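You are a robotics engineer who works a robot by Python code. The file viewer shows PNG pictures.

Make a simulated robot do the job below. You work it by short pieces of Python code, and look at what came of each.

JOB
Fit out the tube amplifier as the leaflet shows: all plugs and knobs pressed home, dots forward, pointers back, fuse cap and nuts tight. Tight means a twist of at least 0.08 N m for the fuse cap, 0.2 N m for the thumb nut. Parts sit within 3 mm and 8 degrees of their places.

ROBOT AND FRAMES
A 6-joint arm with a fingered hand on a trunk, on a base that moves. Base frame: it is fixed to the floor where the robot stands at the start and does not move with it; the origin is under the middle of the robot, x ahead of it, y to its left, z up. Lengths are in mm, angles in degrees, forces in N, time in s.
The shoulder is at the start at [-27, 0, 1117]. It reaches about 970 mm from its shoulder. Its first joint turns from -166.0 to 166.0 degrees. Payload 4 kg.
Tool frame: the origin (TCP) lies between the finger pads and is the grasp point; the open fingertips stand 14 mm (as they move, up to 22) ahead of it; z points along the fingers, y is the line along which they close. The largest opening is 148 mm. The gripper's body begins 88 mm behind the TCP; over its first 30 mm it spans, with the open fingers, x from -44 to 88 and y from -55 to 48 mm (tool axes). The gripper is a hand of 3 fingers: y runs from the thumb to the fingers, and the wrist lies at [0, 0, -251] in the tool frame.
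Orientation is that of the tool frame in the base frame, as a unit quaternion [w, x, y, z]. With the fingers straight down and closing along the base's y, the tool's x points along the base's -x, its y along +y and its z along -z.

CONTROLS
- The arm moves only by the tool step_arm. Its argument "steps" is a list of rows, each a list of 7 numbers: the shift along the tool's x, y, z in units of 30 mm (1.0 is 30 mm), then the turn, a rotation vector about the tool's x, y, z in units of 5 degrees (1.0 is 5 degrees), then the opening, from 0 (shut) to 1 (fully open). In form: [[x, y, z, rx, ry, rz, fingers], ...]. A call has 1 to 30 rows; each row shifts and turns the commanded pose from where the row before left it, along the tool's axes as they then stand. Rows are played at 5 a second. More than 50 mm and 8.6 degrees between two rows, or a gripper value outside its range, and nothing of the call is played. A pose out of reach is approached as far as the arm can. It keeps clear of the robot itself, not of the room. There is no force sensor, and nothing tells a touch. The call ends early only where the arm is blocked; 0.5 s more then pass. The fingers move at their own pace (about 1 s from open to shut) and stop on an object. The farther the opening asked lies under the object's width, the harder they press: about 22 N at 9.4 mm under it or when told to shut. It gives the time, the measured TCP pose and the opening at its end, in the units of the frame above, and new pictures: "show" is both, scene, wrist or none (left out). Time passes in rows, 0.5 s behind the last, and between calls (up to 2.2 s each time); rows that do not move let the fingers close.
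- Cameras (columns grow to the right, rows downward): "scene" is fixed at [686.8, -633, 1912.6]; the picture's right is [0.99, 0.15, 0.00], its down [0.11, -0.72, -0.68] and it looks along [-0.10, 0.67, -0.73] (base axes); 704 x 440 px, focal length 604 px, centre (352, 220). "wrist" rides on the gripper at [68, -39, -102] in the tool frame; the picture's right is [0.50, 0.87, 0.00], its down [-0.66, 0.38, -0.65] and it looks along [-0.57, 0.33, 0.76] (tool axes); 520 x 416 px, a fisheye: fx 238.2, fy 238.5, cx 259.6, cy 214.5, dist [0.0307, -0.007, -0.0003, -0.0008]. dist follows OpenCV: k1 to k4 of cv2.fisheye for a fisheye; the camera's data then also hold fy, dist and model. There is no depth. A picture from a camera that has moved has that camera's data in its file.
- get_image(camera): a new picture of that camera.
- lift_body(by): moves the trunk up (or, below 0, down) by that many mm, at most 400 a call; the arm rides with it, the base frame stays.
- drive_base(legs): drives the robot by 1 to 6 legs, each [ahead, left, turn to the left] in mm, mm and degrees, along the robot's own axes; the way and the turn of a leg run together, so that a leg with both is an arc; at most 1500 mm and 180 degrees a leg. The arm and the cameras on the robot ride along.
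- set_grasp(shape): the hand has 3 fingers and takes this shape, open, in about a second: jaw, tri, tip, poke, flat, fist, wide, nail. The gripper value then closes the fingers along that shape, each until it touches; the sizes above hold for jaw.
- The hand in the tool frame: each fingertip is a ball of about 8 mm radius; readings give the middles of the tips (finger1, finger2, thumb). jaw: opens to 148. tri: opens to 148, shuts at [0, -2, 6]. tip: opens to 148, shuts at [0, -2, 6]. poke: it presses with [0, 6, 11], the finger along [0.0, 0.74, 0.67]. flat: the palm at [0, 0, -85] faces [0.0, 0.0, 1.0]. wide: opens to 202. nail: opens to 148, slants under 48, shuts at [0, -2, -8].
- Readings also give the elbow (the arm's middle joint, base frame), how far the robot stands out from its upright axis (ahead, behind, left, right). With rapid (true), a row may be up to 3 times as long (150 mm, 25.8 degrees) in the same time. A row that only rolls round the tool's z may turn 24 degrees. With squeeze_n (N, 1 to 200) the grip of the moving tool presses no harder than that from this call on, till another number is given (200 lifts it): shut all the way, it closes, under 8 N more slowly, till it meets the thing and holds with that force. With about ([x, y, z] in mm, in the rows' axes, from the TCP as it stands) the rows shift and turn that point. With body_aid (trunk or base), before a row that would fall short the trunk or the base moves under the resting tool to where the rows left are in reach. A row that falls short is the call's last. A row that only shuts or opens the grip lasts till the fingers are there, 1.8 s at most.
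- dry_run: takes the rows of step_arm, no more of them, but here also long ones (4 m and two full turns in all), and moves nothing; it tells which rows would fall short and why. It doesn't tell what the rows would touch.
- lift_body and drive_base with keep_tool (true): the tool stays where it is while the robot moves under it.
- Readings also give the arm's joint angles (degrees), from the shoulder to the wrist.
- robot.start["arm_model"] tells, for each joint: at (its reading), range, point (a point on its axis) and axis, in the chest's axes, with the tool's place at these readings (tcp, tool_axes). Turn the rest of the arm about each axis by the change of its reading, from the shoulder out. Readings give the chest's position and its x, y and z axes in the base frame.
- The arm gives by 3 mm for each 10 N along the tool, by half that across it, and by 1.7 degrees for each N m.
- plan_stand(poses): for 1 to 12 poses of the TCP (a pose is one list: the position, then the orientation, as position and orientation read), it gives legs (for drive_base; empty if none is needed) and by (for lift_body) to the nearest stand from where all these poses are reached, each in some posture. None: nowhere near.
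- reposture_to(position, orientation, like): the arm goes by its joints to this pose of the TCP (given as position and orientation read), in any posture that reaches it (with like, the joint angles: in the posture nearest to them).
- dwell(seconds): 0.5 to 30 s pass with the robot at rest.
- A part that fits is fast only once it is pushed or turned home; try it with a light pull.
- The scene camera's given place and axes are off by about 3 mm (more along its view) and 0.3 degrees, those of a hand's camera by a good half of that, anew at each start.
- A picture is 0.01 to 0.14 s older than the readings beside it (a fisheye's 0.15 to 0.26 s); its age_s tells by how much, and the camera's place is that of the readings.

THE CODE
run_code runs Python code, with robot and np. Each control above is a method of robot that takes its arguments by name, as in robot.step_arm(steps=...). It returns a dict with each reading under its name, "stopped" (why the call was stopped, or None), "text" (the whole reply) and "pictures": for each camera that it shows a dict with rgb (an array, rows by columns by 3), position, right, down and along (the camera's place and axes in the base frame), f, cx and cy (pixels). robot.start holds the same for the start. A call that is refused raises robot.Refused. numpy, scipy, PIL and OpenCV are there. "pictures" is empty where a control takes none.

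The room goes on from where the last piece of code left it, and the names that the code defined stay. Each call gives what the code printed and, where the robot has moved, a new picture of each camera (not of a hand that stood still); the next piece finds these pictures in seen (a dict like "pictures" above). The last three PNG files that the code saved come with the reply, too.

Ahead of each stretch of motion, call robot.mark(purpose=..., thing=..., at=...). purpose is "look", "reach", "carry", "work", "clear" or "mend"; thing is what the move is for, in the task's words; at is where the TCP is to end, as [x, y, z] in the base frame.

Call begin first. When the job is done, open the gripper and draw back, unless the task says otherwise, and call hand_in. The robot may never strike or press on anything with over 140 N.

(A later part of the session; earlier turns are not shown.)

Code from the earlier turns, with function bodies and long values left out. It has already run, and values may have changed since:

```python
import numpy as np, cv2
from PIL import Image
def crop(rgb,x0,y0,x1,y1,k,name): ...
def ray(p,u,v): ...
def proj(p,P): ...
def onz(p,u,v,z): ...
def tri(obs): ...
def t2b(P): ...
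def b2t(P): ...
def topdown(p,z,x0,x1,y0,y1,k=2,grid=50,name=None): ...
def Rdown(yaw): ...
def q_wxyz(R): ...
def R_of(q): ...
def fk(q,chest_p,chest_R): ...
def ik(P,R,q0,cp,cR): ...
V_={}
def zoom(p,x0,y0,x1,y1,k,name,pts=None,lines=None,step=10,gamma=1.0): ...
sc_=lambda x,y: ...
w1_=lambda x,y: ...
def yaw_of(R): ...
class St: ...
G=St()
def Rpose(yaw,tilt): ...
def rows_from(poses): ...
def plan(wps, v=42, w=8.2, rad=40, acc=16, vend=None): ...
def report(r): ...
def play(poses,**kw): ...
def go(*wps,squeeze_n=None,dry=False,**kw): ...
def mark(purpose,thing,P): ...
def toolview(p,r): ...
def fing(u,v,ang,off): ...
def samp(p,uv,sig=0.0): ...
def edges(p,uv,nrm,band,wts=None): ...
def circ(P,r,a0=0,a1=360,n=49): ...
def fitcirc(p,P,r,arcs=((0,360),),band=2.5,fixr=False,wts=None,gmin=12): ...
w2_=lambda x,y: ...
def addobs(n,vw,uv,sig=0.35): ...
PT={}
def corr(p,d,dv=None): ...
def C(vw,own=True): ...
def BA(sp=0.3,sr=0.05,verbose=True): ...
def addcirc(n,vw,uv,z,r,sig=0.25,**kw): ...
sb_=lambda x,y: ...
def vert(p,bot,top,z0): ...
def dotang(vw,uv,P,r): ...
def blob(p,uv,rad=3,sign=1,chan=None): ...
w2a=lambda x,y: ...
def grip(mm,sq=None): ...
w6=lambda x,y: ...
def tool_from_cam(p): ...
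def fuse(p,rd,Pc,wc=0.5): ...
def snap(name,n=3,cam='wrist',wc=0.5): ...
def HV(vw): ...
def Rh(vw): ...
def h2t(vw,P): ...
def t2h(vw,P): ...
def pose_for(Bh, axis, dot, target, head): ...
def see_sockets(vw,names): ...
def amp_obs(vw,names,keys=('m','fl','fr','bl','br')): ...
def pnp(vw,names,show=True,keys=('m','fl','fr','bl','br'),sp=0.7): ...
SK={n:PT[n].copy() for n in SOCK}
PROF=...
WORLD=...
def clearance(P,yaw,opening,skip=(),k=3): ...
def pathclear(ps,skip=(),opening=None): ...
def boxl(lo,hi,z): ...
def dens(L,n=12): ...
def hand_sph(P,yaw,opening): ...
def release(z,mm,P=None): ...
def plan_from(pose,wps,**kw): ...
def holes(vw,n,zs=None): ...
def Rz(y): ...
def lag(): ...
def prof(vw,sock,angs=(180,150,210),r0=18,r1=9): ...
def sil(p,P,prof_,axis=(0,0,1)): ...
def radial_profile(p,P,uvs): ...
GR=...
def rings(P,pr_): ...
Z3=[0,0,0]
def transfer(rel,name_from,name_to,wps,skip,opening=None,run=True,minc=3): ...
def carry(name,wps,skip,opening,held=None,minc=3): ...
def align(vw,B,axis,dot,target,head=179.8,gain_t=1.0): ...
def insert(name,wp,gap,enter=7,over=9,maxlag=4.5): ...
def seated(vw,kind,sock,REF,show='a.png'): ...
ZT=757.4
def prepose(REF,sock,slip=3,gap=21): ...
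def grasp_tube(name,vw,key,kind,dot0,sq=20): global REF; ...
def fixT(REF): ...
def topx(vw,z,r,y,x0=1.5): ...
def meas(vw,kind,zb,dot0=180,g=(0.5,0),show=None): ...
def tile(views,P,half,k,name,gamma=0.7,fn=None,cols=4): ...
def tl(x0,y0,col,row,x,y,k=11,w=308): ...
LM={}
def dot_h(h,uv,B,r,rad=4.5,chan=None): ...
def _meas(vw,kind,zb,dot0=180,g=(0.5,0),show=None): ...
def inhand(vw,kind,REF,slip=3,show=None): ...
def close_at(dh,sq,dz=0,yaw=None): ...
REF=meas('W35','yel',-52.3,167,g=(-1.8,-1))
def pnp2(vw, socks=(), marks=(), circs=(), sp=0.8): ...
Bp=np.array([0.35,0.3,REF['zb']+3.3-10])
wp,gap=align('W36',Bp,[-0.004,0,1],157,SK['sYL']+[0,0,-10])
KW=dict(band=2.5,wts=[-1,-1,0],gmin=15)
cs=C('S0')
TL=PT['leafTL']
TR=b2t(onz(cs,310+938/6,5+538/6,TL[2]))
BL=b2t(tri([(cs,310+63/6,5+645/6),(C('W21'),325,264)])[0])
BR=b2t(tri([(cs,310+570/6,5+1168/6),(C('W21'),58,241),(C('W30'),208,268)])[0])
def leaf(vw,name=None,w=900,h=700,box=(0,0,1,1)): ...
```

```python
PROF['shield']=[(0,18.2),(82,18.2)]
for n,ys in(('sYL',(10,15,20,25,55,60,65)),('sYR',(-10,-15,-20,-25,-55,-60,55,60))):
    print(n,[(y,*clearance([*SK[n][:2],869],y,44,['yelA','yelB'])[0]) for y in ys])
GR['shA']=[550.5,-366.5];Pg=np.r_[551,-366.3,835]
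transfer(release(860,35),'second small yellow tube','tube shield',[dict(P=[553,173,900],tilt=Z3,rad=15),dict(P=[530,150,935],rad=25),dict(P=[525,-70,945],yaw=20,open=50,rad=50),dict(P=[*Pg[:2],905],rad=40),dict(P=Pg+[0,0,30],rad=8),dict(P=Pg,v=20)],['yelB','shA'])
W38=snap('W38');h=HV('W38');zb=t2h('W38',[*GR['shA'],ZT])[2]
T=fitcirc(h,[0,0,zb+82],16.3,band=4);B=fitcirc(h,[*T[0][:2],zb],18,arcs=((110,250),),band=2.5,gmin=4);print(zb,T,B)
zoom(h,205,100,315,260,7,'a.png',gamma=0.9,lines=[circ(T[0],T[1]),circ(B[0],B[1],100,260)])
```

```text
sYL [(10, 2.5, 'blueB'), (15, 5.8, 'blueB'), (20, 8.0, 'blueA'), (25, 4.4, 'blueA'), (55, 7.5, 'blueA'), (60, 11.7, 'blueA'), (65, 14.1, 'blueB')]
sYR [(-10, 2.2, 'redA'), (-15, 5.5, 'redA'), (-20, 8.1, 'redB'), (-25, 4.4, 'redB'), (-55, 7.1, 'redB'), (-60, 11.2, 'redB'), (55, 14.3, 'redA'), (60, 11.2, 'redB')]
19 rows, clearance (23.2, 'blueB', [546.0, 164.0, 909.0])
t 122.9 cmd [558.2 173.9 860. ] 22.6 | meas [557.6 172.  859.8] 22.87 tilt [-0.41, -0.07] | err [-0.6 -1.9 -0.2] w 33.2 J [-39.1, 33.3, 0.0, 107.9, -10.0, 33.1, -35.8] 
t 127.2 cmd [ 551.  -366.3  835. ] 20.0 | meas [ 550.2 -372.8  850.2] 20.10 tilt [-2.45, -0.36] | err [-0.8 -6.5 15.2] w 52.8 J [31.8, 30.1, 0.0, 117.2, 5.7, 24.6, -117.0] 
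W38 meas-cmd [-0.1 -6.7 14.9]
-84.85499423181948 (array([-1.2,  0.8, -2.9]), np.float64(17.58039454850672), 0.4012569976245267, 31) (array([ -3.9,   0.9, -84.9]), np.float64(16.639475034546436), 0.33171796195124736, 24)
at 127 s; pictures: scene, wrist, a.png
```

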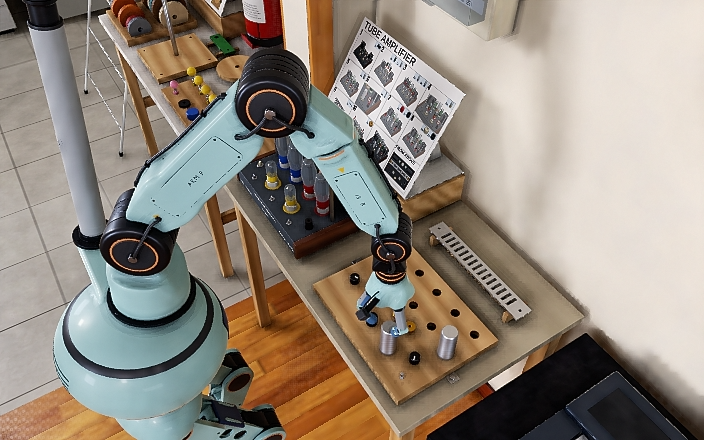

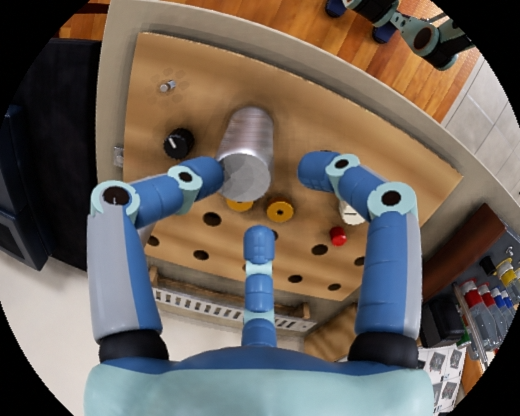

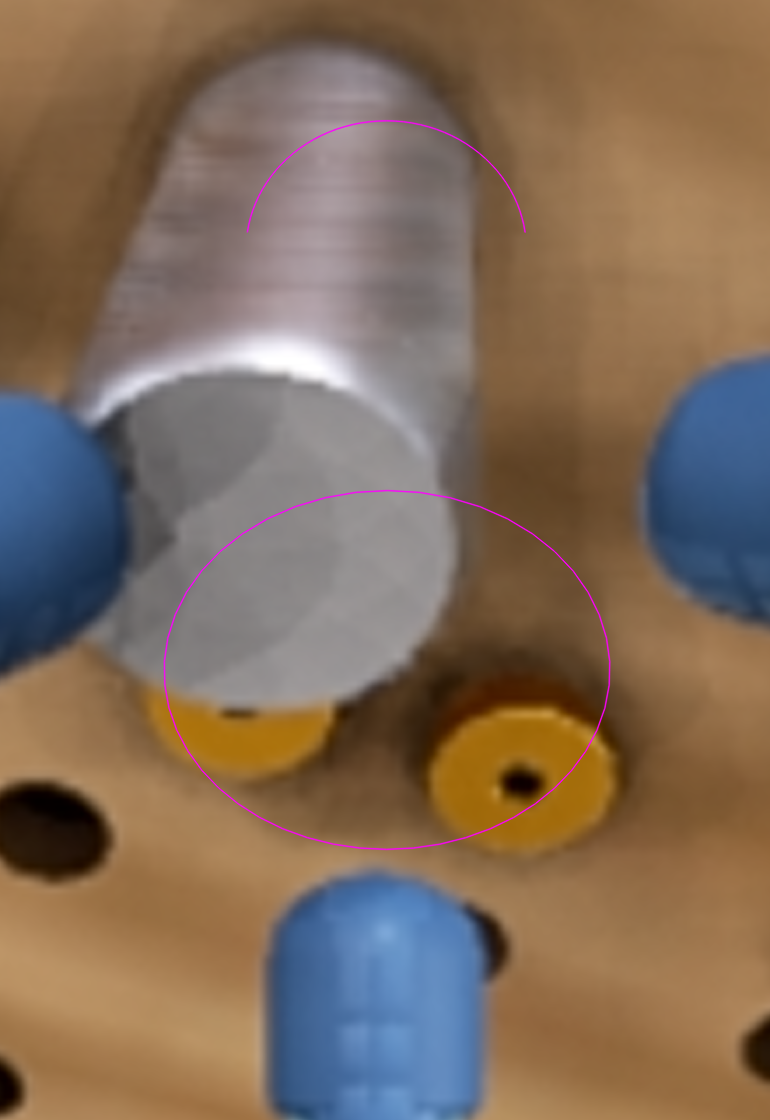

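```python
W38=snap('W38',wc=0);c=C('W38');S38=snap('S38',2,'scene')
Tg=b2t(onz(c,205+265/7,100+540/7,839.5));T=fitcirc(c,Tg,16.3,arcs=((-20,200),),band=2.5);print('top',T)
print('base',fitcirc(c,[*T[0][:2],ZT],18,arcs=((130,270),),band=3,gmin=4,fixr=True))
print('scene top now',fitcirc(C('S38'),b2t(onz(C('S38'),387,326,839.5)),17,band=1.5)[0],'before',fitcirc(C('S20'),[550.5,-366.5,839.5],17,band=1.5)[0])
print(G.r['text'])
sv=(np.array([558.2,173.9,860]),22.6,np.zeros(3),35/148)
print(np.array([p[0] for p in plan_from(sv,[dict(P=[553,173,900],tilt=Z3,rad=15),dict(P=[530,150,935],rad=25),dict(P=[525,-70,945],yaw=20,open=50,rad=50),dict(P=[*Pg[:2],905],rad=40),dict(P=Pg+[0,0,30],rad=8),dict(P=Pg,v=20)])])[-8:])
Image.fromarray(np.hstack([zoom(C(v),360,295,430,375,9,None,lines=rings([550.5,-366.5,ZT],[(0,18),(82,17)])) for v in('S33','S38')])).save('a.png')
```

```text
W38 meas-cmd [-0.1 -6.7 14.9]
top (array([ 546.4, -385.8,  839.5]), np.float64(16.21267809881854), 0.18702916973029515, 37)
base (array([ 545.5, -387.1,  757.4]), 18, 0.20998142079197427, 24)
scene top now [ 544.8 -384.8  839.5] before [ 551.2 -367.4  839.5]
time: 127.2
position: [659.8, 79.6, 850.2]
orientation: [0.012, -0.269, 0.963, -0.018]
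width: 52.8
shape: jaw
fingertips: [[27.7, 15.7, 6.2], [-28.0, 16.6, 5.4], [0.4, -29.3, 2.0]]
joint angles: [31.8, 30.1, 0.0, 117.2, 5.7, 24.6, -117.0]
elbow: [468.4, 80.1, 1393.5]
joints allow a turn about the tool's z of: [290.0, -50.0]
trunk travel left (down, up): [-267.0, 50.0]
robot x, y, heading: [240.1, 37.1, 40.7]
stands out: [416.0, 285.0, 338.0, 314.0]
chest position: [194.7, -1.4, 1121.8]
chest axes: [[0.7494, 0.6477, -0.1378], [-0.654, 0.7565, -0.0007], [0.1038, 0.0907, 0.9905]]
[[ 536.8 -204.7  926.8]
 [ 540.3 -244.1  921.5]
 [ 543.7 -283.6  916.2]
 [ 547.2 -323.   910.8]
 [ 550.5 -360.2  898.5]
 [ 551.  -366.3  867.3]
 [ 551.  -366.3  846.8]
 [ 551.  -366.3  835. ]]
at 127 s; pictures: a.png
```

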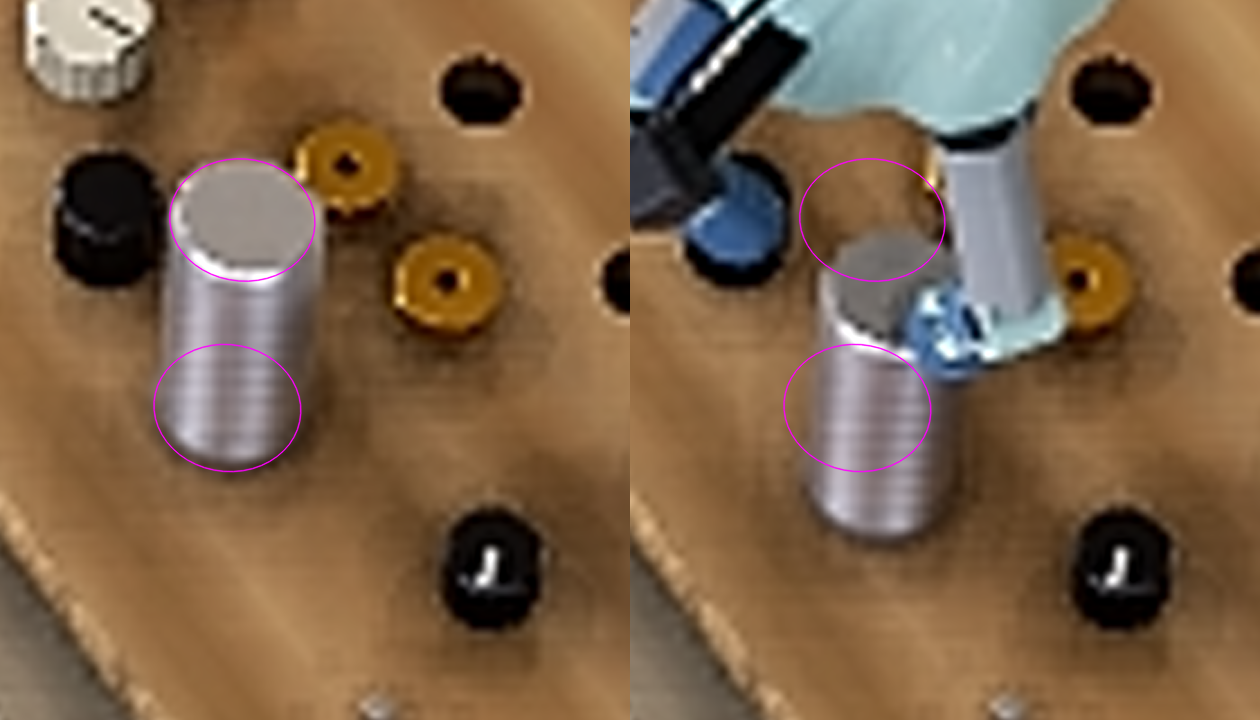

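```python
import inspect
def plan(wps,v=42,w=8.2,rad=40,acc=16,w1=4.3):
    pts=[np.r_[G.P,G.yaw,G.tilt,G.open]];vs=[]
    for d in wps:
        l=pts[-1].copy()
        if 'P' in d: l[:3]=d['P']
        if 'z' in d: l[2]=d['z']
        if 'yaw' in d: l[3]=d['yaw']
        if 'tilt' in d: l[4:7]=d['tilt']
        if 'open' in d: l[7]=d['open']/148
        pts.append(l);vs.append(d.get('v',v))
    pts=np.array(pts)
    def ln(a,b): return max(np.linalg.norm((b-a)[:3]),np.hypot((b-a)[3],np.degrees(np.linalg.norm((b-a)[4:7])))*v/w*0.6,1e-3)
    D=[pts[0]];Vm=[vs[0]]
    for i in range(1,len(pts)):
        a,b=pts[i-1],pts[i];st_=D[-1]
        if i<len(pts)-1:
            c=pts[i+1];rr=wps[i-1].get('rad',rad);l1,l2=ln(a,b),ln(b,c)
            p0=b+(a-b)*min(rr/l1,0.5);p2=b+(c-b)*min(rr/l2,0.5)
        else: p0=b
        for t in np.linspace(0,1,120)[1:]: D.append(st_+(p0-st_)*t);Vm.append(vs[i-1])
        if i<len(pts)-1:
            for t in np.linspace(0,1,40)[1:]: D.append((1-t)**2*p0+2*t*(1-t)*b+t*t*p2);Vm.append(vs[i-1]*(1-t)+vs[i]*t)
    D=np.array(D);dD=np.diff(D,axis=0);Vm=np.array(Vm,float)
    az=np.abs(np.diff(np.degrees(np.arctan2(D[:,1]+130,D[:,0]-178))))
    ds=np.maximum.reduce([np.linalg.norm(dD[:,:3],axis=1),np.hypot(dD[:,3],np.degrees(np.linalg.norm(dD[:,4:7],axis=1)))*v/w,az*v/w1])+1e-9
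    sp=Vm.copy();sp[0]=min(sp[0],acc*0.4);sp[-1]=min(sp[-1],acc*0.3)
    for i in range(1,len(sp)): sp[i]=min(sp[i],np.sqrt(sp[i-1]**2+2*acc*ds[i-1]))
    for i in range(len(sp)-2,-1,-1): sp[i]=min(sp[i],np.sqrt(sp[i+1]**2+2*acc*ds[i]))
    T=np.r_[0,np.cumsum(ds/((sp[1:]+sp[:-1])/2))];n=max(1,int(np.ceil(T[-1])))
    ts=np.linspace(0,T[-1],n+1)[1:]
    Q=np.stack([np.interp(ts,T,D[:,j]) for j in range(8)],1)
    return [(q[:3],q[3],q[4:7],q[7]) for q in Q]
mark('mend','tube shield',[546.5,-384,866])
go(dict(z=864,v=12,rad=4),dict(P=[546.5,-384,866],v=12))
W39=snap('W39');h=HV('W39');zb=t2h('W39',[546,-384,ZT])[2]
T=fitcirc(h,[0,0,zb+82],16.2,band=6);T=fitcirc(h,T[0],16.2,band=2);B=fitcirc(h,[*T[0][:2],zb],18,arcs=((110,250),),band=2.5,gmin=4,fixr=True);print(zb,T,B)
zoom(h,205,70,315,230,7,'a.png',gamma=0.9,lines=[circ(T[0],T[1]),circ(B[0],B[1],100,260)])
```

```text
t 128.7 cmd [ 546.5 -384.   866. ] 20.0 | meas [ 546.  -384.8  866. ] 20.22 tilt [0.05, -0.15] | err [-0.5 -0.8 -0. ] w 48.2 J [34.9, 28.6, 0.0, 115.7, 9.5, 29.3, -123.3] 
W39 meas-cmd [-1.  -1.7  0.2]
-108.70355723033605 (array([ -0.5,   0.8, -26.7]), np.float64(16.175804021989453), 0.11321072644228274, 60) (array([  -1.3,    1.2, -108.7]), 18, 0.19679540357953024, 24)
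at 129 s; pictures: scene, wrist, a.png
```

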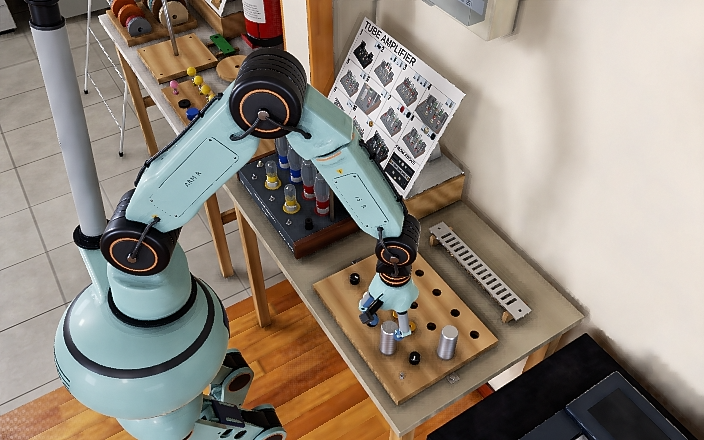

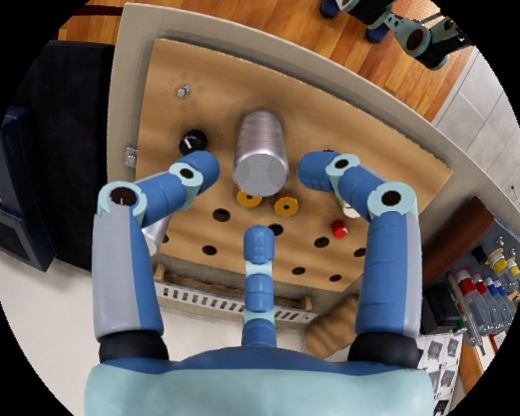

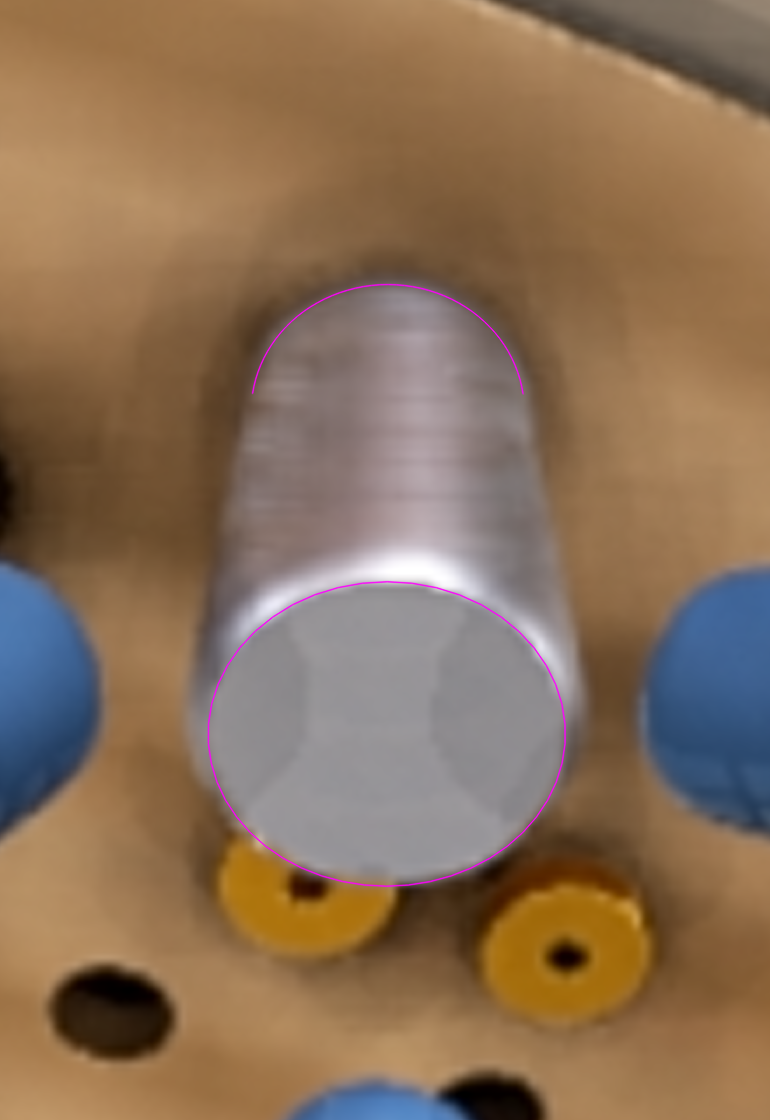

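```python
P=G.P+Rz(G.yaw).apply([-0.7,0.9,0]);mark('reach','tube shield',[*P[:2],834])
ps=plan([dict(P=[*P[:2],858],v=15,rad=3),dict(z=834,v=15)]);play(ps+[(ps[-1][0],G.yaw,G.tilt,0.0)],squeeze_n=18)
zbs=-108.7+32
Pt=np.r_[SK['sYL'][:2],884-zbs-2.5]+[1.7,0.8,0]
carry('tube shield',[dict(z=855,v=18,rad=6),dict(P=[542,-370,960],rad=60),dict(P=[535,-60,985],rad=60),dict(P=[Pt[0]-4,Pt[1]-10,982],yaw=18,rad=20),dict(P=Pt,v=16)],['shA'],36,(18.5,76))
del WORLD['shA']
KW=dict(band=2.5,wts=[-1,-1,0],gmin=15)
def hexc(c,P):
    # centre of a bright hexagon nut on the dark deck
    return fitcirc(c,P,7.2,band=3,wts=[-1,-1,-1],gmin=15)
W40=snap('W40');h=HV('W40')
T=fitcirc(h,[0,0,zbs+84.5],16.2,band=3);B=fitcirc(h,[*T[0][:2],zbs+2.5],18.5,arcs=((110,250),),band=3,gmin=4,fixr=True);print(T,B)
c=C('W40')
for n in('hL','hM','hR'): print(n,hexc(c,LM[n])[0]-LM[n],[np.round(hexc(C(v),LM[n])[0]-LM[n],1).tolist() for v in('W21','W24','W27')])
zoom(c,190,50,330,250,5.5,'a.png',gamma=0.8,lines=[circ(h2t('W40',T[0]),T[1]),circ(h2t('W40',B[0]),B[1],110,290),circ([*SK['sYL'][:2],795],22.3,110,290)])
```

```text
t 130.9 cmd [ 545.5 -383.4  834. ] 20.0 | meas [ 546.  -384.3  833.3] 20.22 tilt [0.05, -0.15] | err [ 0.5 -0.9 -0.7] w 31.8 J [34.5, 32.7, 0.0, 115.7, 10.7, 25.2, -124.4] 
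23 rows, clearance (43.4, 'blueB', [558.0, 174.0, 958.0])
held clearance (np.float64(6.4), 'yelB')
t 135.9 cmd [558.1 174.3 958.2] 18.0 | meas [555.9 174.  958.9] 18.45 tilt [-0.15, -0.05] | err [-2.2 -0.3  0.7] w 31.2 J [-40.3, 22.8, 0.0, 105.9, -7.6, 45.5, -33.4] 
W40 meas-cmd [-1.9  0.1  0.8]
(array([1.7, 1.2, 7.8]), np.float64(16.73629082899235), 0.363696909808508, 53) (array([  0. ,   0.8, -74.2]), 18.5, 0.23433480747668886, 24)
hL [1.4 1.9 0. ] [[0.0, 0.0, 0.0], [-0.1, 0.1, 0.0], [-0.0, 0.3, 0.0]]
hM [1.7 2.6 0. ] [[0.0, -0.4, 0.0], [-0.0, -0.2, 0.0], [0.0, -0.0, 0.0]]
hR [1.4 2.8 0. ] [[-0.4, -0.6, 0.0], [-0.2, -0.7, 0.0], [-0.2, -0.4, 0.0]]
at 136 s; pictures: scene, wrist, a.png
```

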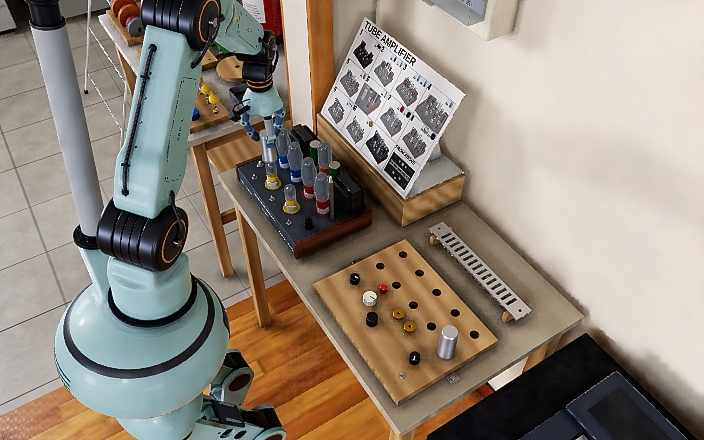

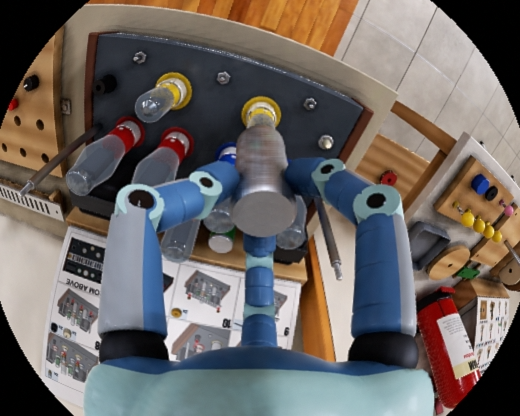

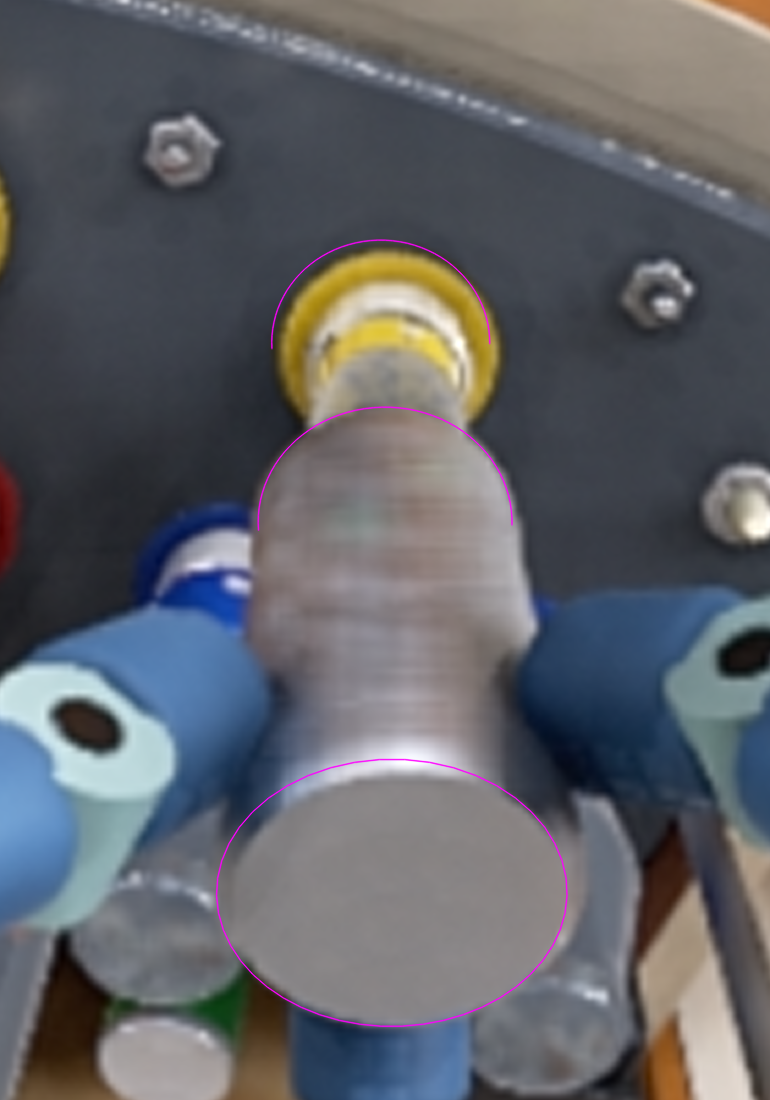

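```python
HEX=lambda n:(LM[n],7.2,dict(band=3.5,wts=[-1,-1,-1],gmin=15))
RING=lambda n,a0,a1:(np.r_[SK[n][:2],795.3],22.25,dict(KW,band=3.5,arcs=((a0,a1),),fixr=True))
LAMP=(LM['lampb']+[0.1,-0.1,0],9.3,dict(band=3.5,wts=[-1,-1,-1],gmin=15))
LM['hR']=LM['hR']+[-0.25,-0.4,0]
pnp2('W40',marks=[(LM['fh'],3.5,-1)],circs=[HEX('hL'),HEX('hM'),HEX('hR'),RING('sYL',110,290),LAMP],sp=1.8)
def shield(vw,zb0,show='a.png'):
    h=HV(vw);z=zb0+85
    for it in range(2):
        T=fitcirc(h,[2.5-(z-zb0-85)*0.8,1,z],16.2,arcs=((-70,75),(125,240)),band=2.0,gmin=4);print(T)
        z=102.2-(102.2-z)*16.15/T[1]
    T=fitcirc(h,[T[0][0],T[0][1],z],16.2,arcs=((-70,75),(125,240)),band=2.5,gmin=4)
    B=fitcirc(h,[*T[0][:2],z-82],18.5,arcs=((100,262),),band=3,gmin=4,fixr=True);print('slip %.1f'%(z-82-zb0),T,B)
    zoom(h,205,100,315,260,7,show,gamma=0.9,lines=[circ(T[0],T[1]),circ(B[0],B[1],100,260)]);return B[0],T[0]
B,T=shield('W40',zbs)
print('bottom-socket',h2t('W40',B)-SK['sYL'],'top-socket',h2t('W40',T)-SK['sYL'])
```

```text
pnp W40 res px [0.15, 0.16, 0.13, 0.05, 0.2, 0.08] hand [555.4 171.9 960. ] -cmd [-2.7 -2.3  1.8]
(array([1.9, 2.2, 8.3]), np.float64(16.143705879136483), 0.22284731509167402, 45)
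(array([2. , 2.2, 8.3]), np.float64(16.14998393035594), 0.2228958421939642, 45)
slip 3.0 (array([2. , 2.2, 8.3]), np.float64(16.152231325123164), 0.22112900578897804, 45) (array([ -0.2,   0.9, -73.7]), 18.5, 0.21872682245732658, 27)
bottom-socket [-1.4 -1.1 74.4] top-socket [  0.1   1.2 156.4]
at 136 s; pictures: a.png
```

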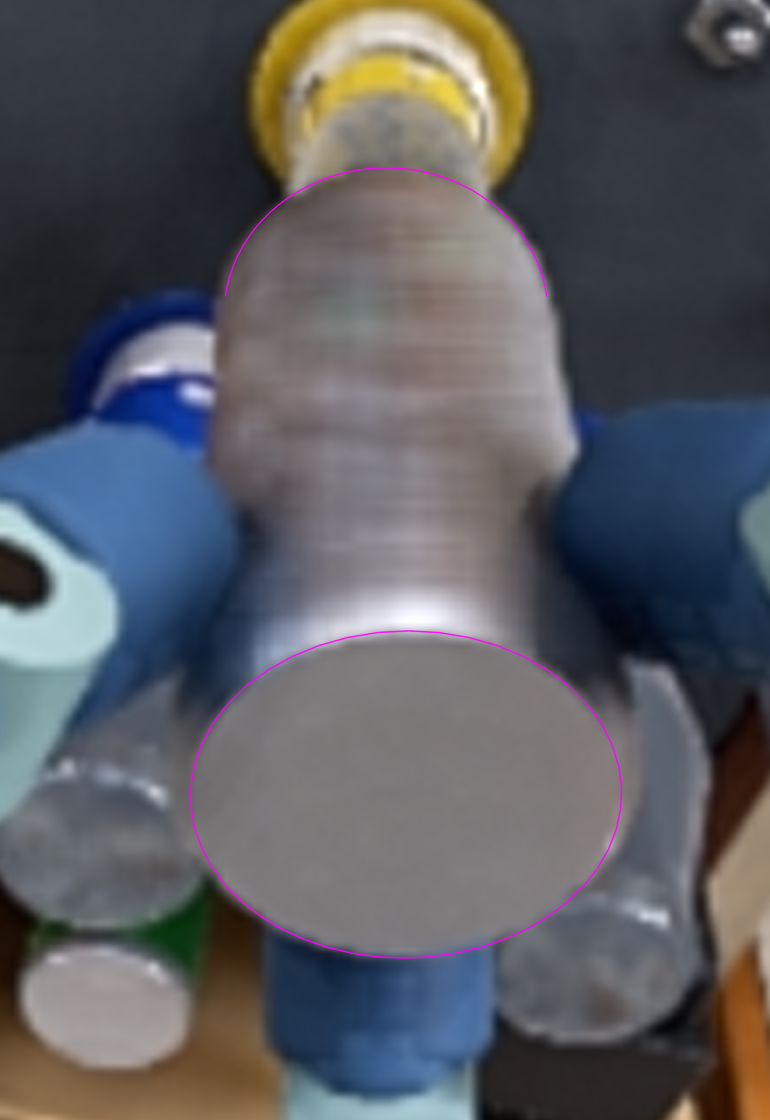

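```python
B=np.array([-0.4,0.9,-73.2]);ax=np.array([1.6,1.1,82])
wp,gap=align('W40',B,ax,180,SK['sYL']+[0,0,6],head=180+18.45);wp['yaw']=G.yaw
mark('work','tube shield',[*wp['P'][:2],868])
go(dict(wp,P=wp['P']-[0,0,6],v=8,rad=2),dict(z=G.P[2]-gap,v=16))
W41=snap('W41');pnp2('W41',marks=[(LM['fh'],3.5,-1)],circs=[HEX('hL'),HEX('hM'),HEX('hR'),RING('sYL',110,290)],sp=1.8)
B,T=shield('W41',zbs);print('bottom-socket',h2t('W41',B)-SK['sYL'],'top-socket',h2t('W41',T)-SK['sYL'])
```

```text
align: shift [ 0.7 -0.6] gap 69.0 turn -0.1 tilt [ 1.3 -0.8]
t 137.5 cmd [558.8 173.7 889.2] 18.0 | meas [557.1 171.4 889.5] 18.08 tilt [1.08, -0.92] | err [-1.6 -2.3  0.3] w 31.2 J [-39.0, 29.1, 0.0, 109.2, -8.5, 34.2, -32.6] 
W41 meas-cmd [-1.6 -2.9  0.2]
pnp W41 res px [0.36, 0.15, 0.08, 0.11, 0.31] hand [556.8 171.6 887.8] -cmd [-1.9 -2.1 -1.4]
(array([1.9, 2.2, 8.3]), np.float64(16.083517647038388), 0.20140564895725088, 45)
(array([2.2, 2.2, 7.9]), np.float64(16.149680241172025), 0.20222690308242966, 45)
slip 2.6 (array([2.2, 2.2, 7.9]), np.float64(16.149205070612293), 0.2058026584429457, 45) (array([  0.4,   0.8, -74.1]), 18.5, 0.1274950255451436, 27)
bottom-socket [1.6 0.3 2. ] top-socket [ 1.8  0.8 84. ]
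at 137 s; pictures: scene, wrist, a.png
```

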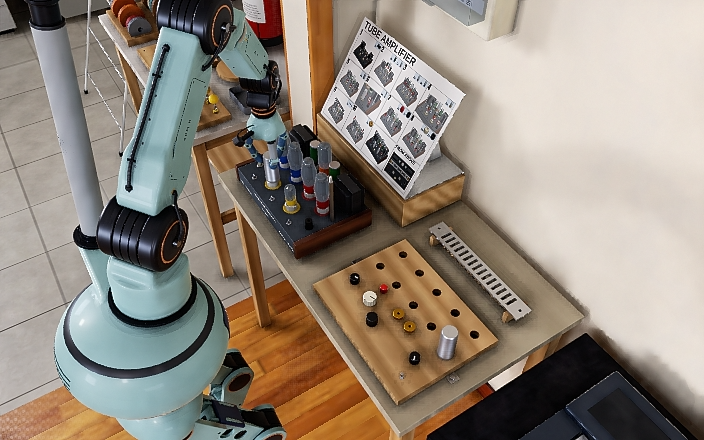

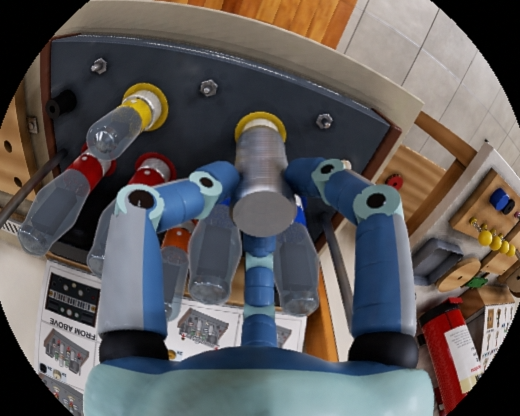

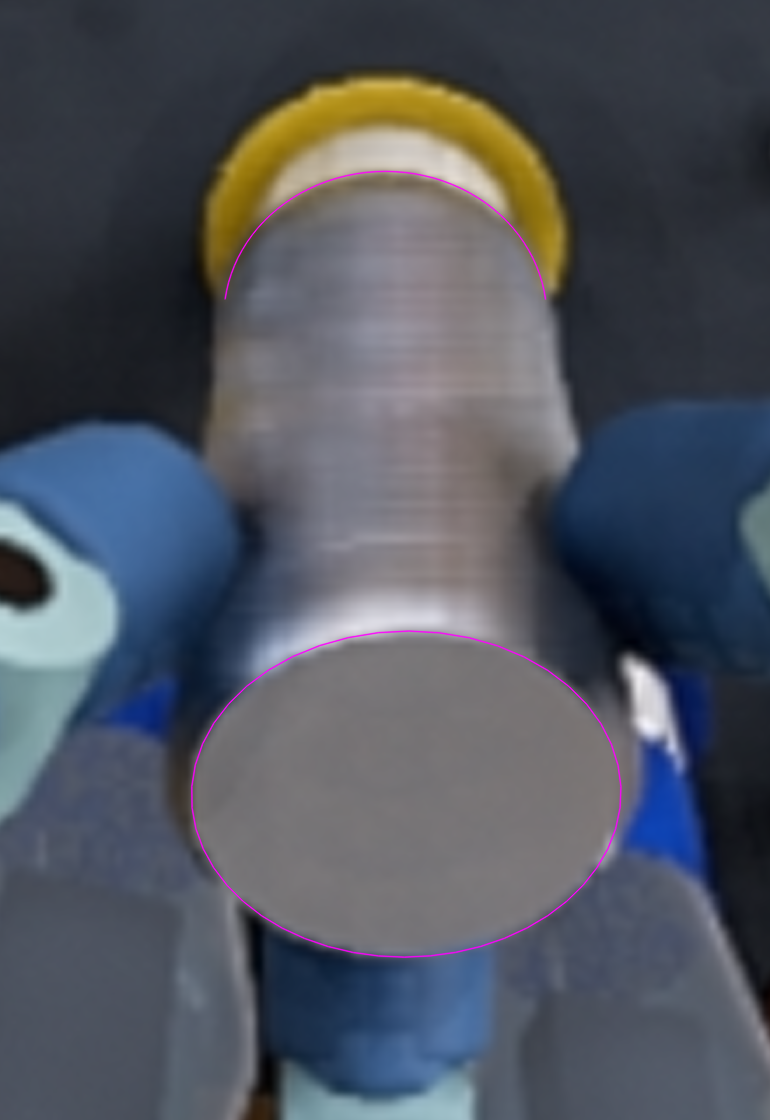

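```python
z0=G.P[2];go(dict(P=G.P+[-1.2,-0.2,-0.5],v=4,rad=0.5),dict(z=z0-12,v=6))
L=lag();print(L)
if L[2]<4: go(dict(z=z0-26,v=7))
W42=snap('W42',wc=0);pnp2('W42',marks=[(LM['fh'],3.5,-1)],circs=[HEX('hL'),HEX('hM'),HEX('hR'),RING('sYL',110,290)],sp=1.8)
B,T=shield('W42',zbs);print('bottom',h2t('W42',B)-[*SK['sYL'][:2],0],'top',h2t('W42',T)-[*SK['sYL'][:2],0])
```

```text
t 138.7 cmd [557.6 173.5 877.2] 18.0 | meas [556.  172.  875.6] 18.08 tilt [0.92, -0.97] | err [-1.6 -1.5 -1.6] w 31.3 J [-39.1, 30.5, 0.0, 109.5, -9.0, 32.7, -32.0] 
[-1.7 -2.  -0.8]
t 139.7 cmd [557.6 173.5 863.2] 18.0 | meas [557.  171.6 869.4] 17.96 tilt [1.49, -0.87] | err [-0.5 -1.9  6.2] w 32.9 J [-38.7, 31.5, 0.0, 109.4, -8.4, 31.6, -32.8] 
W42 meas-cmd [-0.6 -1.7  6.2]
pnp W42 res px [0.55, 0.26, 0.15, 0.12, 0.28] hand [555.9 171.1 867.8] -cmd [-1.6 -2.4  4.6]
(array([3.8, 2.5, 8.3]), np.float64(16.292548670122557), 0.15903418311051537, 45)
(array([2.2, 2.3, 9.1]), np.float64(16.79948357453992), 0.14639450826997735, 44)
slip 7.4 (array([-0. ,  2.5, 12.7]), np.float64(15.416299721935628), 0.24464107260118803, 45) (array([ -0.4,   2.6, -69.3]), 18.5, 0.4849156495988745, 27)
bottom [ -0.7   1.6 798.6] top [ -1.4  -0.3 880.6]
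at 140 s; pictures: scene, wrist, a.png
```

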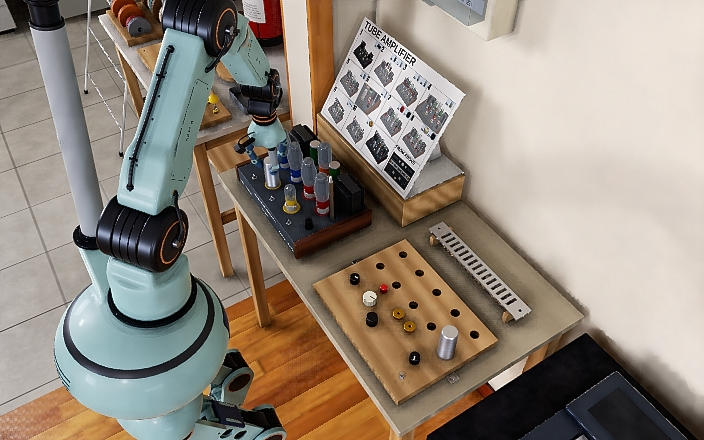

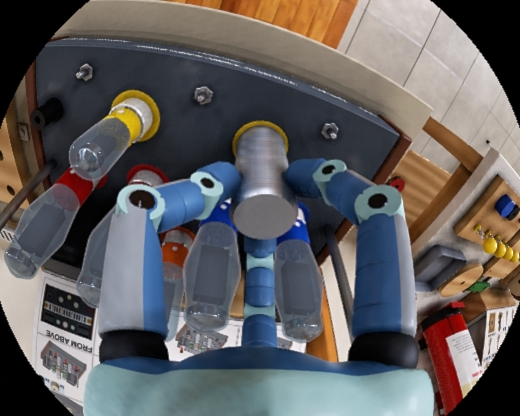

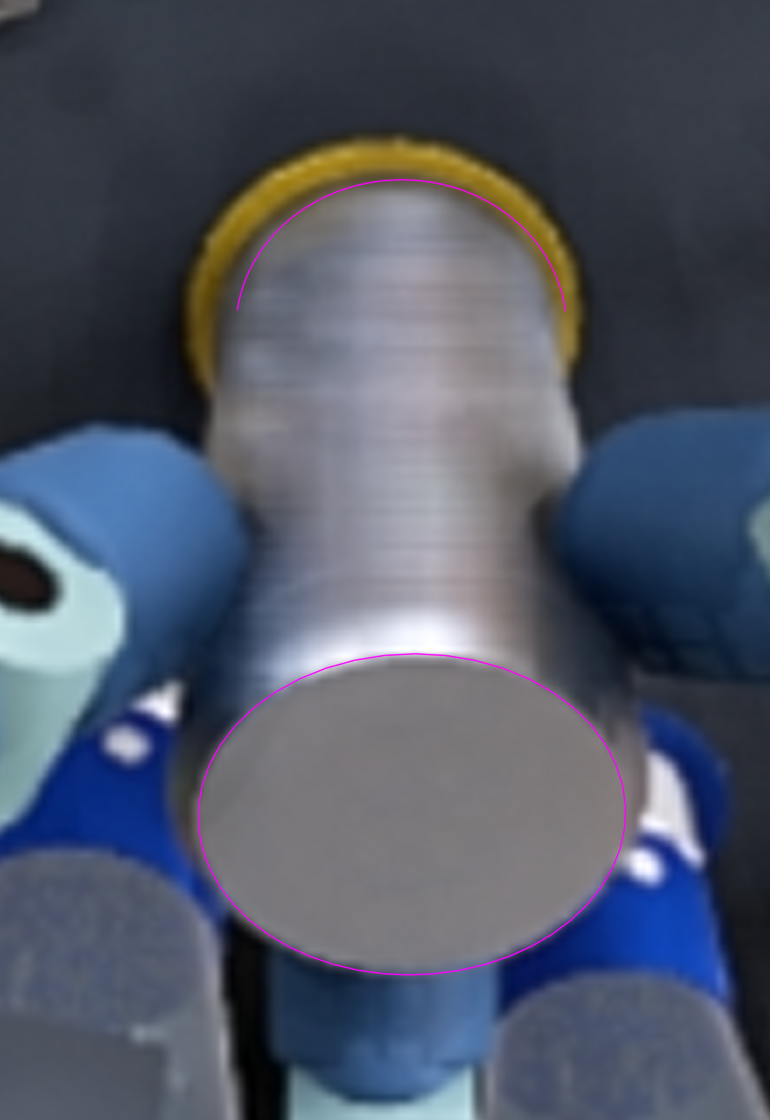

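```python
go(dict(z=G.P[2]-5,v=3))
W43=snap('W43',wc=0);pnp2('W43',marks=[(LM['fh'],3.5,-1)],circs=[HEX('hL'),HEX('hM'),HEX('hR'),RING('sYL',110,290)],sp=1.8)
def rprof(vw,P,angs,r0,r1,ch=(1,1,1)):
    for ang in angs:
        rs=np.arange(r0,r1,-0.5);Q=np.array(P)+np.stack([rs*np.cos(np.radians(ang)),rs*np.sin(np.radians(ang)),0*rs],1)
        print(vw,ang,(samp(C(vw),proj(C(vw),t2b(Q)))@np.array(ch)/np.abs(ch).sum()).round().astype(int))
for vw in('W42','W43'):
    rprof(vw,[*SK['sYL'][:2],795.3],(198,135,261),24,14)
    T=fitcirc(C(vw),[*SK['sYL'][:2],877.3],16.2,arcs=((-50,95),(145,260)),band=2.5,gmin=4);print(T[0]-[*SK['sYL'][:2],0],T[1:])
Image.fromarray(np.hstack([zoom(C(v),226,112,296,170,9,None,gamma=0.8) for v in('W42','W43')])).save('a.png')
```

```text
t 140.4 cmd [557.6 173.5 858.2] 18.0 | meas [557.8 171.9 868.5] 17.96 tilt [1.59, -0.92] | err [ 0.2 -1.6 10.3] w 34.6 J [-38.7, 31.7, 0.0, 109.3, -8.3, 31.4, -32.8] 
W43 meas-cmd [-0.5 -1.7 10.8]
pnp W43 res px [0.43, 0.13, 0.07, 0.21, 0.33] hand [556.2 172.  866.5] -cmd [-1.4 -1.5  8.3]
W42 198 [ 38  34  32  43  62  82  95  98  95  93  89  76  66  68  80  97 118 132 137 140]
W42 135 [ 40  36  31  37  59  84  90  82  79  80  84  91 101 111 117 119 118 118 119 121]
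W42 261 [32 28 25 37 65 82 78 72 68 64 56 47 49 60 70 77 83 88 91 92]
[  1.5   0.9 877.3] (np.float64(16.202994854202128), 0.1225114908219343, 45)
W43 198 [ 35  31  29  41  66  86  93  87  79  75  75  74  70  73  82  94 112 131 137 138]
W43 135 [ 37  34  31  39  65  86  87  82  79  78  81  88 100 111 117 117 116 114 113 113]
W43 261 [31 27 27 42 70 88 80 69 65 63 58 53 55 66 78 85 89 94 97 99]
[  1.3   0.6 877.3] (np.float64(16.24881984911653), 0.10514951495159255, 45)
at 140 s; pictures: scene, wrist, a.png
```

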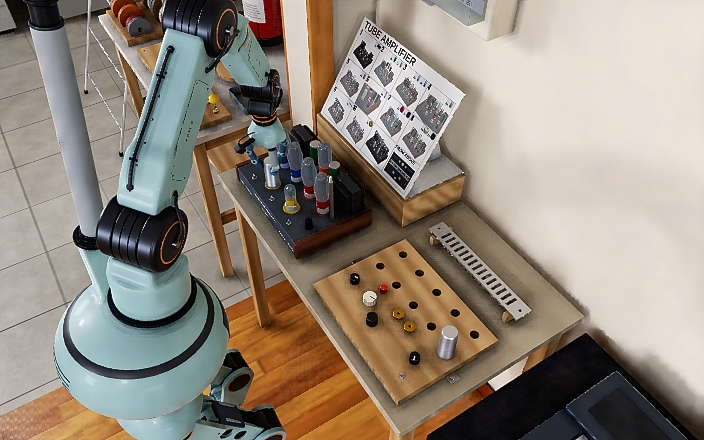

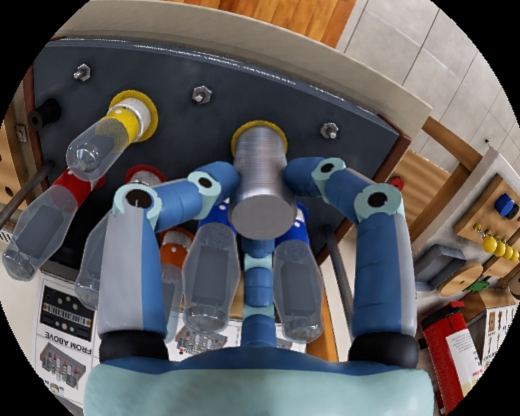

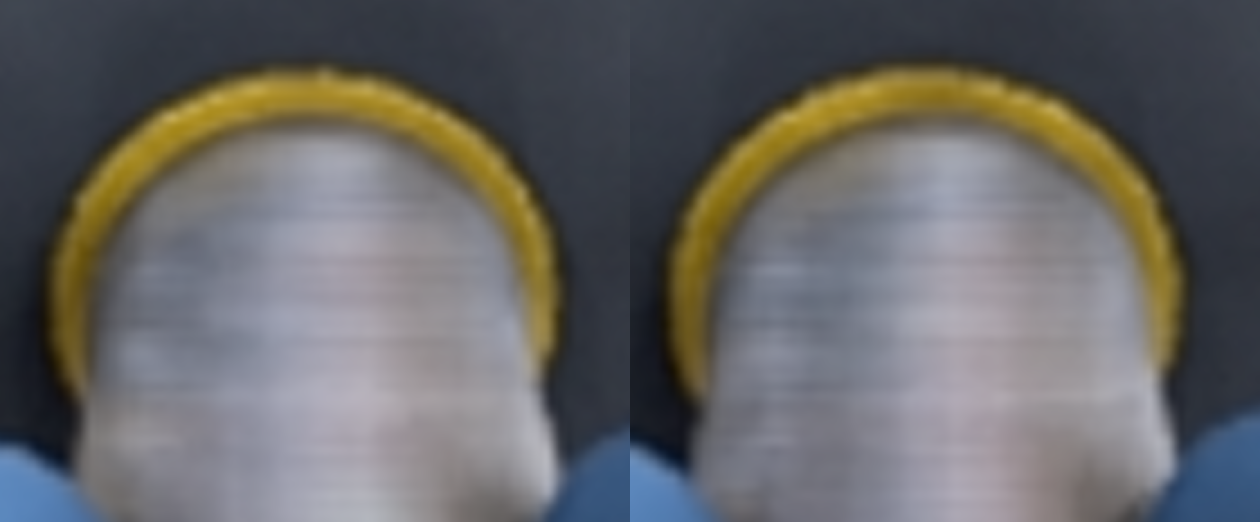

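```python
WORLD['shA']=('shield',[*SK['sYL'][:2],796])
GR['shB']=[641.3,-461.5];Pg=np.r_[641.5,-460.5,866]
transfer(release(868,43),'tube shield','second tube shield',[dict(P=[555,174,905],tilt=Z3,rad=15),dict(P=[532,150,940],rad=25),dict(P=[530,-70,945],yaw=0,open=52,rad=50),dict(P=[*Pg[:2],915],yaw=-18,rad=40),dict(P=Pg,v=25)],['shA','shB','yelB'])
W44=snap('W44');h=HV('W44');zb=t2h('W44',[641,-461,ZT])[2]
T=fitcirc(h,[0,0,zb+82],16.2,band=6);T=fitcirc(h,T[0],16.2,band=2);B=fitcirc(h,[*T[0][:2],zb],18.5,arcs=((110,250),),band=2.5,gmin=4,fixr=True);print(zb,T,B)
zoom(h,205,70,315,230,7,'a.png',gamma=0.9,lines=[circ(T[0],T[1]),circ(B[0],B[1],100,260)])
```

```text
24 rows, clearance (21.2, 'blueB', [546.0, 163.0, 918.0])
t 141.2 cmd [557.6 173.5 868. ] 18.0 | meas [557.6 172.3 868.5] 17.96 tilt [1.38, -0.56] | err [-0.  -1.3  0.5] w 40.6 J [-38.7, 31.6, 0.0, 109.4, -8.3, 31.6, -32.8] 
t 146.4 cmd [ 641.5 -460.5  866. ] -18.0 | meas [ 642.6 -462.5  866.3] -17.64 tilt [-0.24, 0.08] | err [ 1.1 -2.   0.3] w 51.3 J [35.6, 41.4, 0.0, 88.1, 6.5, 44.0, -82.7] 
W44 meas-cmd [ 1.  -2.7  0.5]
-108.84965529329764 (array([  0.8,   1.3, -26.8]), np.float64(15.858306696813372), 0.17484823275310254, 60) (array([   1.6,    1.6, -108.8]), 18.5, 0.16613139297612234, 24)
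at 146 s; pictures: scene, wrist, a.png
```

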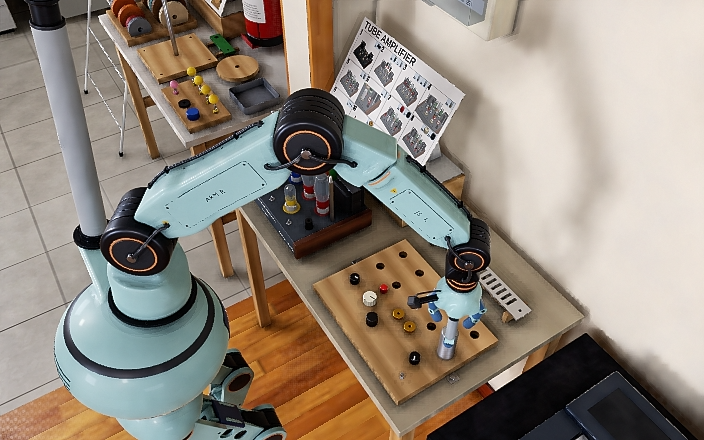

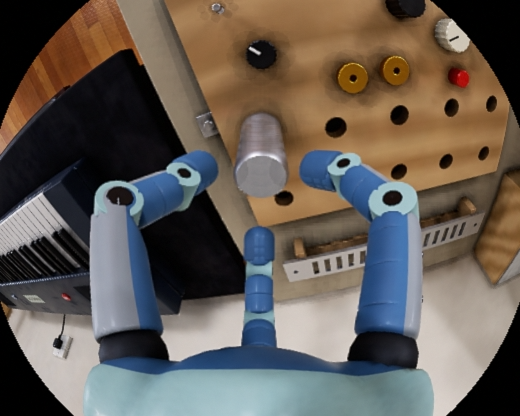

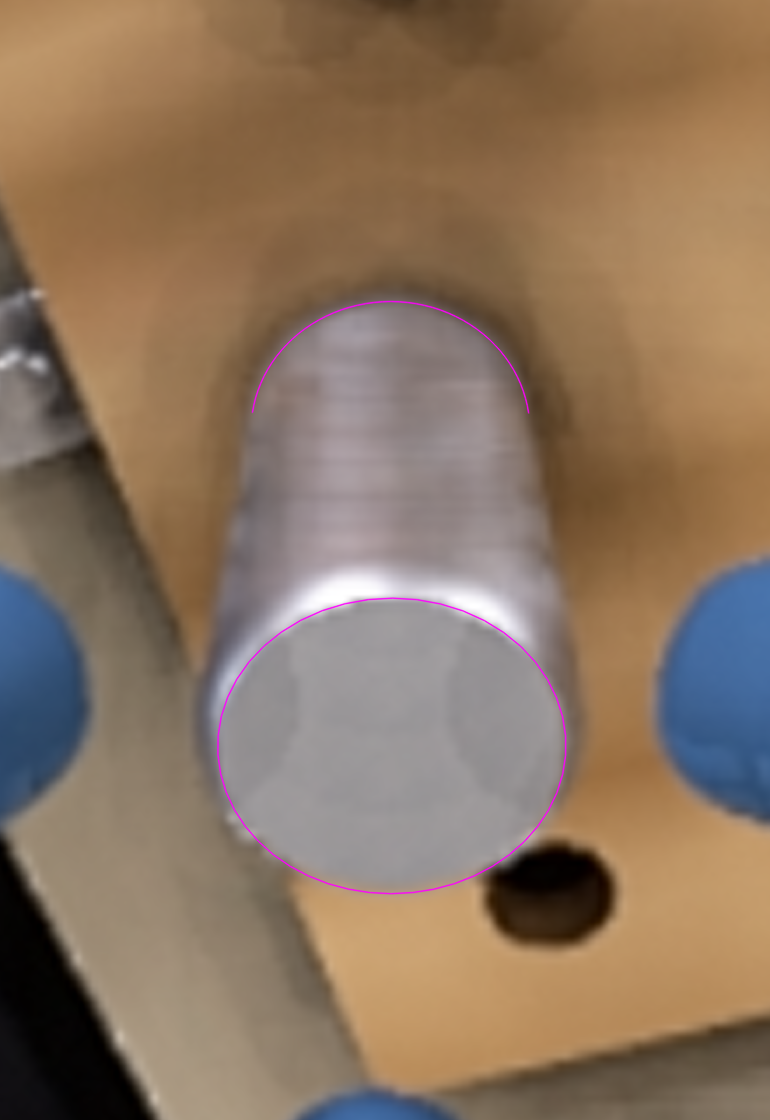

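```python
P=G.P+Rz(G.yaw).apply([1.1,1.4,0]);mark('reach','second tube shield',[*P[:2],834])
ps=plan([dict(P=[*P[:2],858],v=15,rad=3),dict(z=834,v=15)]);play(ps+[(ps[-1][0],G.yaw,G.tilt,0.0)],squeeze_n=18)
zbs=-108.85+32
Pt=np.r_[SK['sYR'][:2],884-zbs-3]+[1.5,2.0,0]
carry('second tube shield',[dict(z=855,v=18,rad=6),dict(P=[630,-445,940],rad=50),dict(P=[540,-80,975],rad=60),dict(P=[Pt[0]-4,Pt[1]-10,978],rad=20),dict(P=Pt,v=16)],['shB'],36,(18.5,76))
del WORLD['shB']
W45=snap('W45');pnp2('W45',circs=[HEX('hL'),HEX('hM'),HEX('hR'),RING('sYR',70,250)],sp=1.8)
def shield(vw,zb0,slip=3.3,show='a.png',g=(1.5,0.5)):
    h=HV(vw);z=zb0+82+slip
    T=fitcirc(h,[*g,z],16.2,arcs=((-70,75),(125,240)),band=3,gmin=4,fixr=True);T=fitcirc(h,T[0],16.2,arcs=((-70,75),(125,240)),band=1.5,gmin=4)
    B=fitcirc(h,[*T[0][:2]*0.5,z-82],18.3,arcs=((100,262),),band=3,gmin=4,fixr=True);print(T,B)
    zoom(h,205,100,315,260,7,show,gamma=0.9,lines=[circ(T[0],T[1]),circ(B[0],B[1],100,260)]);return B[0],T[0]
B,T=shield('W45',zbs);print('bottom-socket',h2t('W45',B)-SK['sYR'],'top-socket',h2t('W45',T)-SK['sYR'])
```

```text
t 148.9 cmd [ 643.  -459.5  834. ] -18.0 | meas [ 643.7 -460.5  834. ] -17.64 tilt [-0.32, -0.0] | err [ 0.7 -0.9 -0. ] w 32.1 J [35.1, 44.7, 0.0, 87.9, 6.8, 40.9, -82.7] 
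21 rows, clearance (39.7, 'postR', [547.0, -13.0, 976.0])
held clearance (np.float64(6.1), 'yelA')
t 153.6 cmd [557.8  71.1 957.9] -18.0 | meas [556.9  70.8 957.8] -17.52 tilt [0.0, 0.0] | err [-0.9 -0.3 -0.1] w 32.1 J [-29.1, 15.3, 0.0, 117.6, -6.1, 40.2, -9.1] 
W45 meas-cmd [-1.2 -1.3  0.5]
pnp W45 res px [0.12, 0.12, 0.17, 0.17] hand [557.2  69.3 956.6] -cmd [-0.6 -1.8 -1.2]
(array([ 0.3, -0. ,  8.5]), np.float64(16.12761426174055), 0.16526228472232918, 45) (array([ -0.2,  -0.3, -73.5]), 18.3, 0.4303466118665691, 27)
bottom-socket [ 0.6 -0.1 71.3] top-socket [  1.1   0.2 153.3]
at 154 s; pictures: scene, wrist, a.png
```

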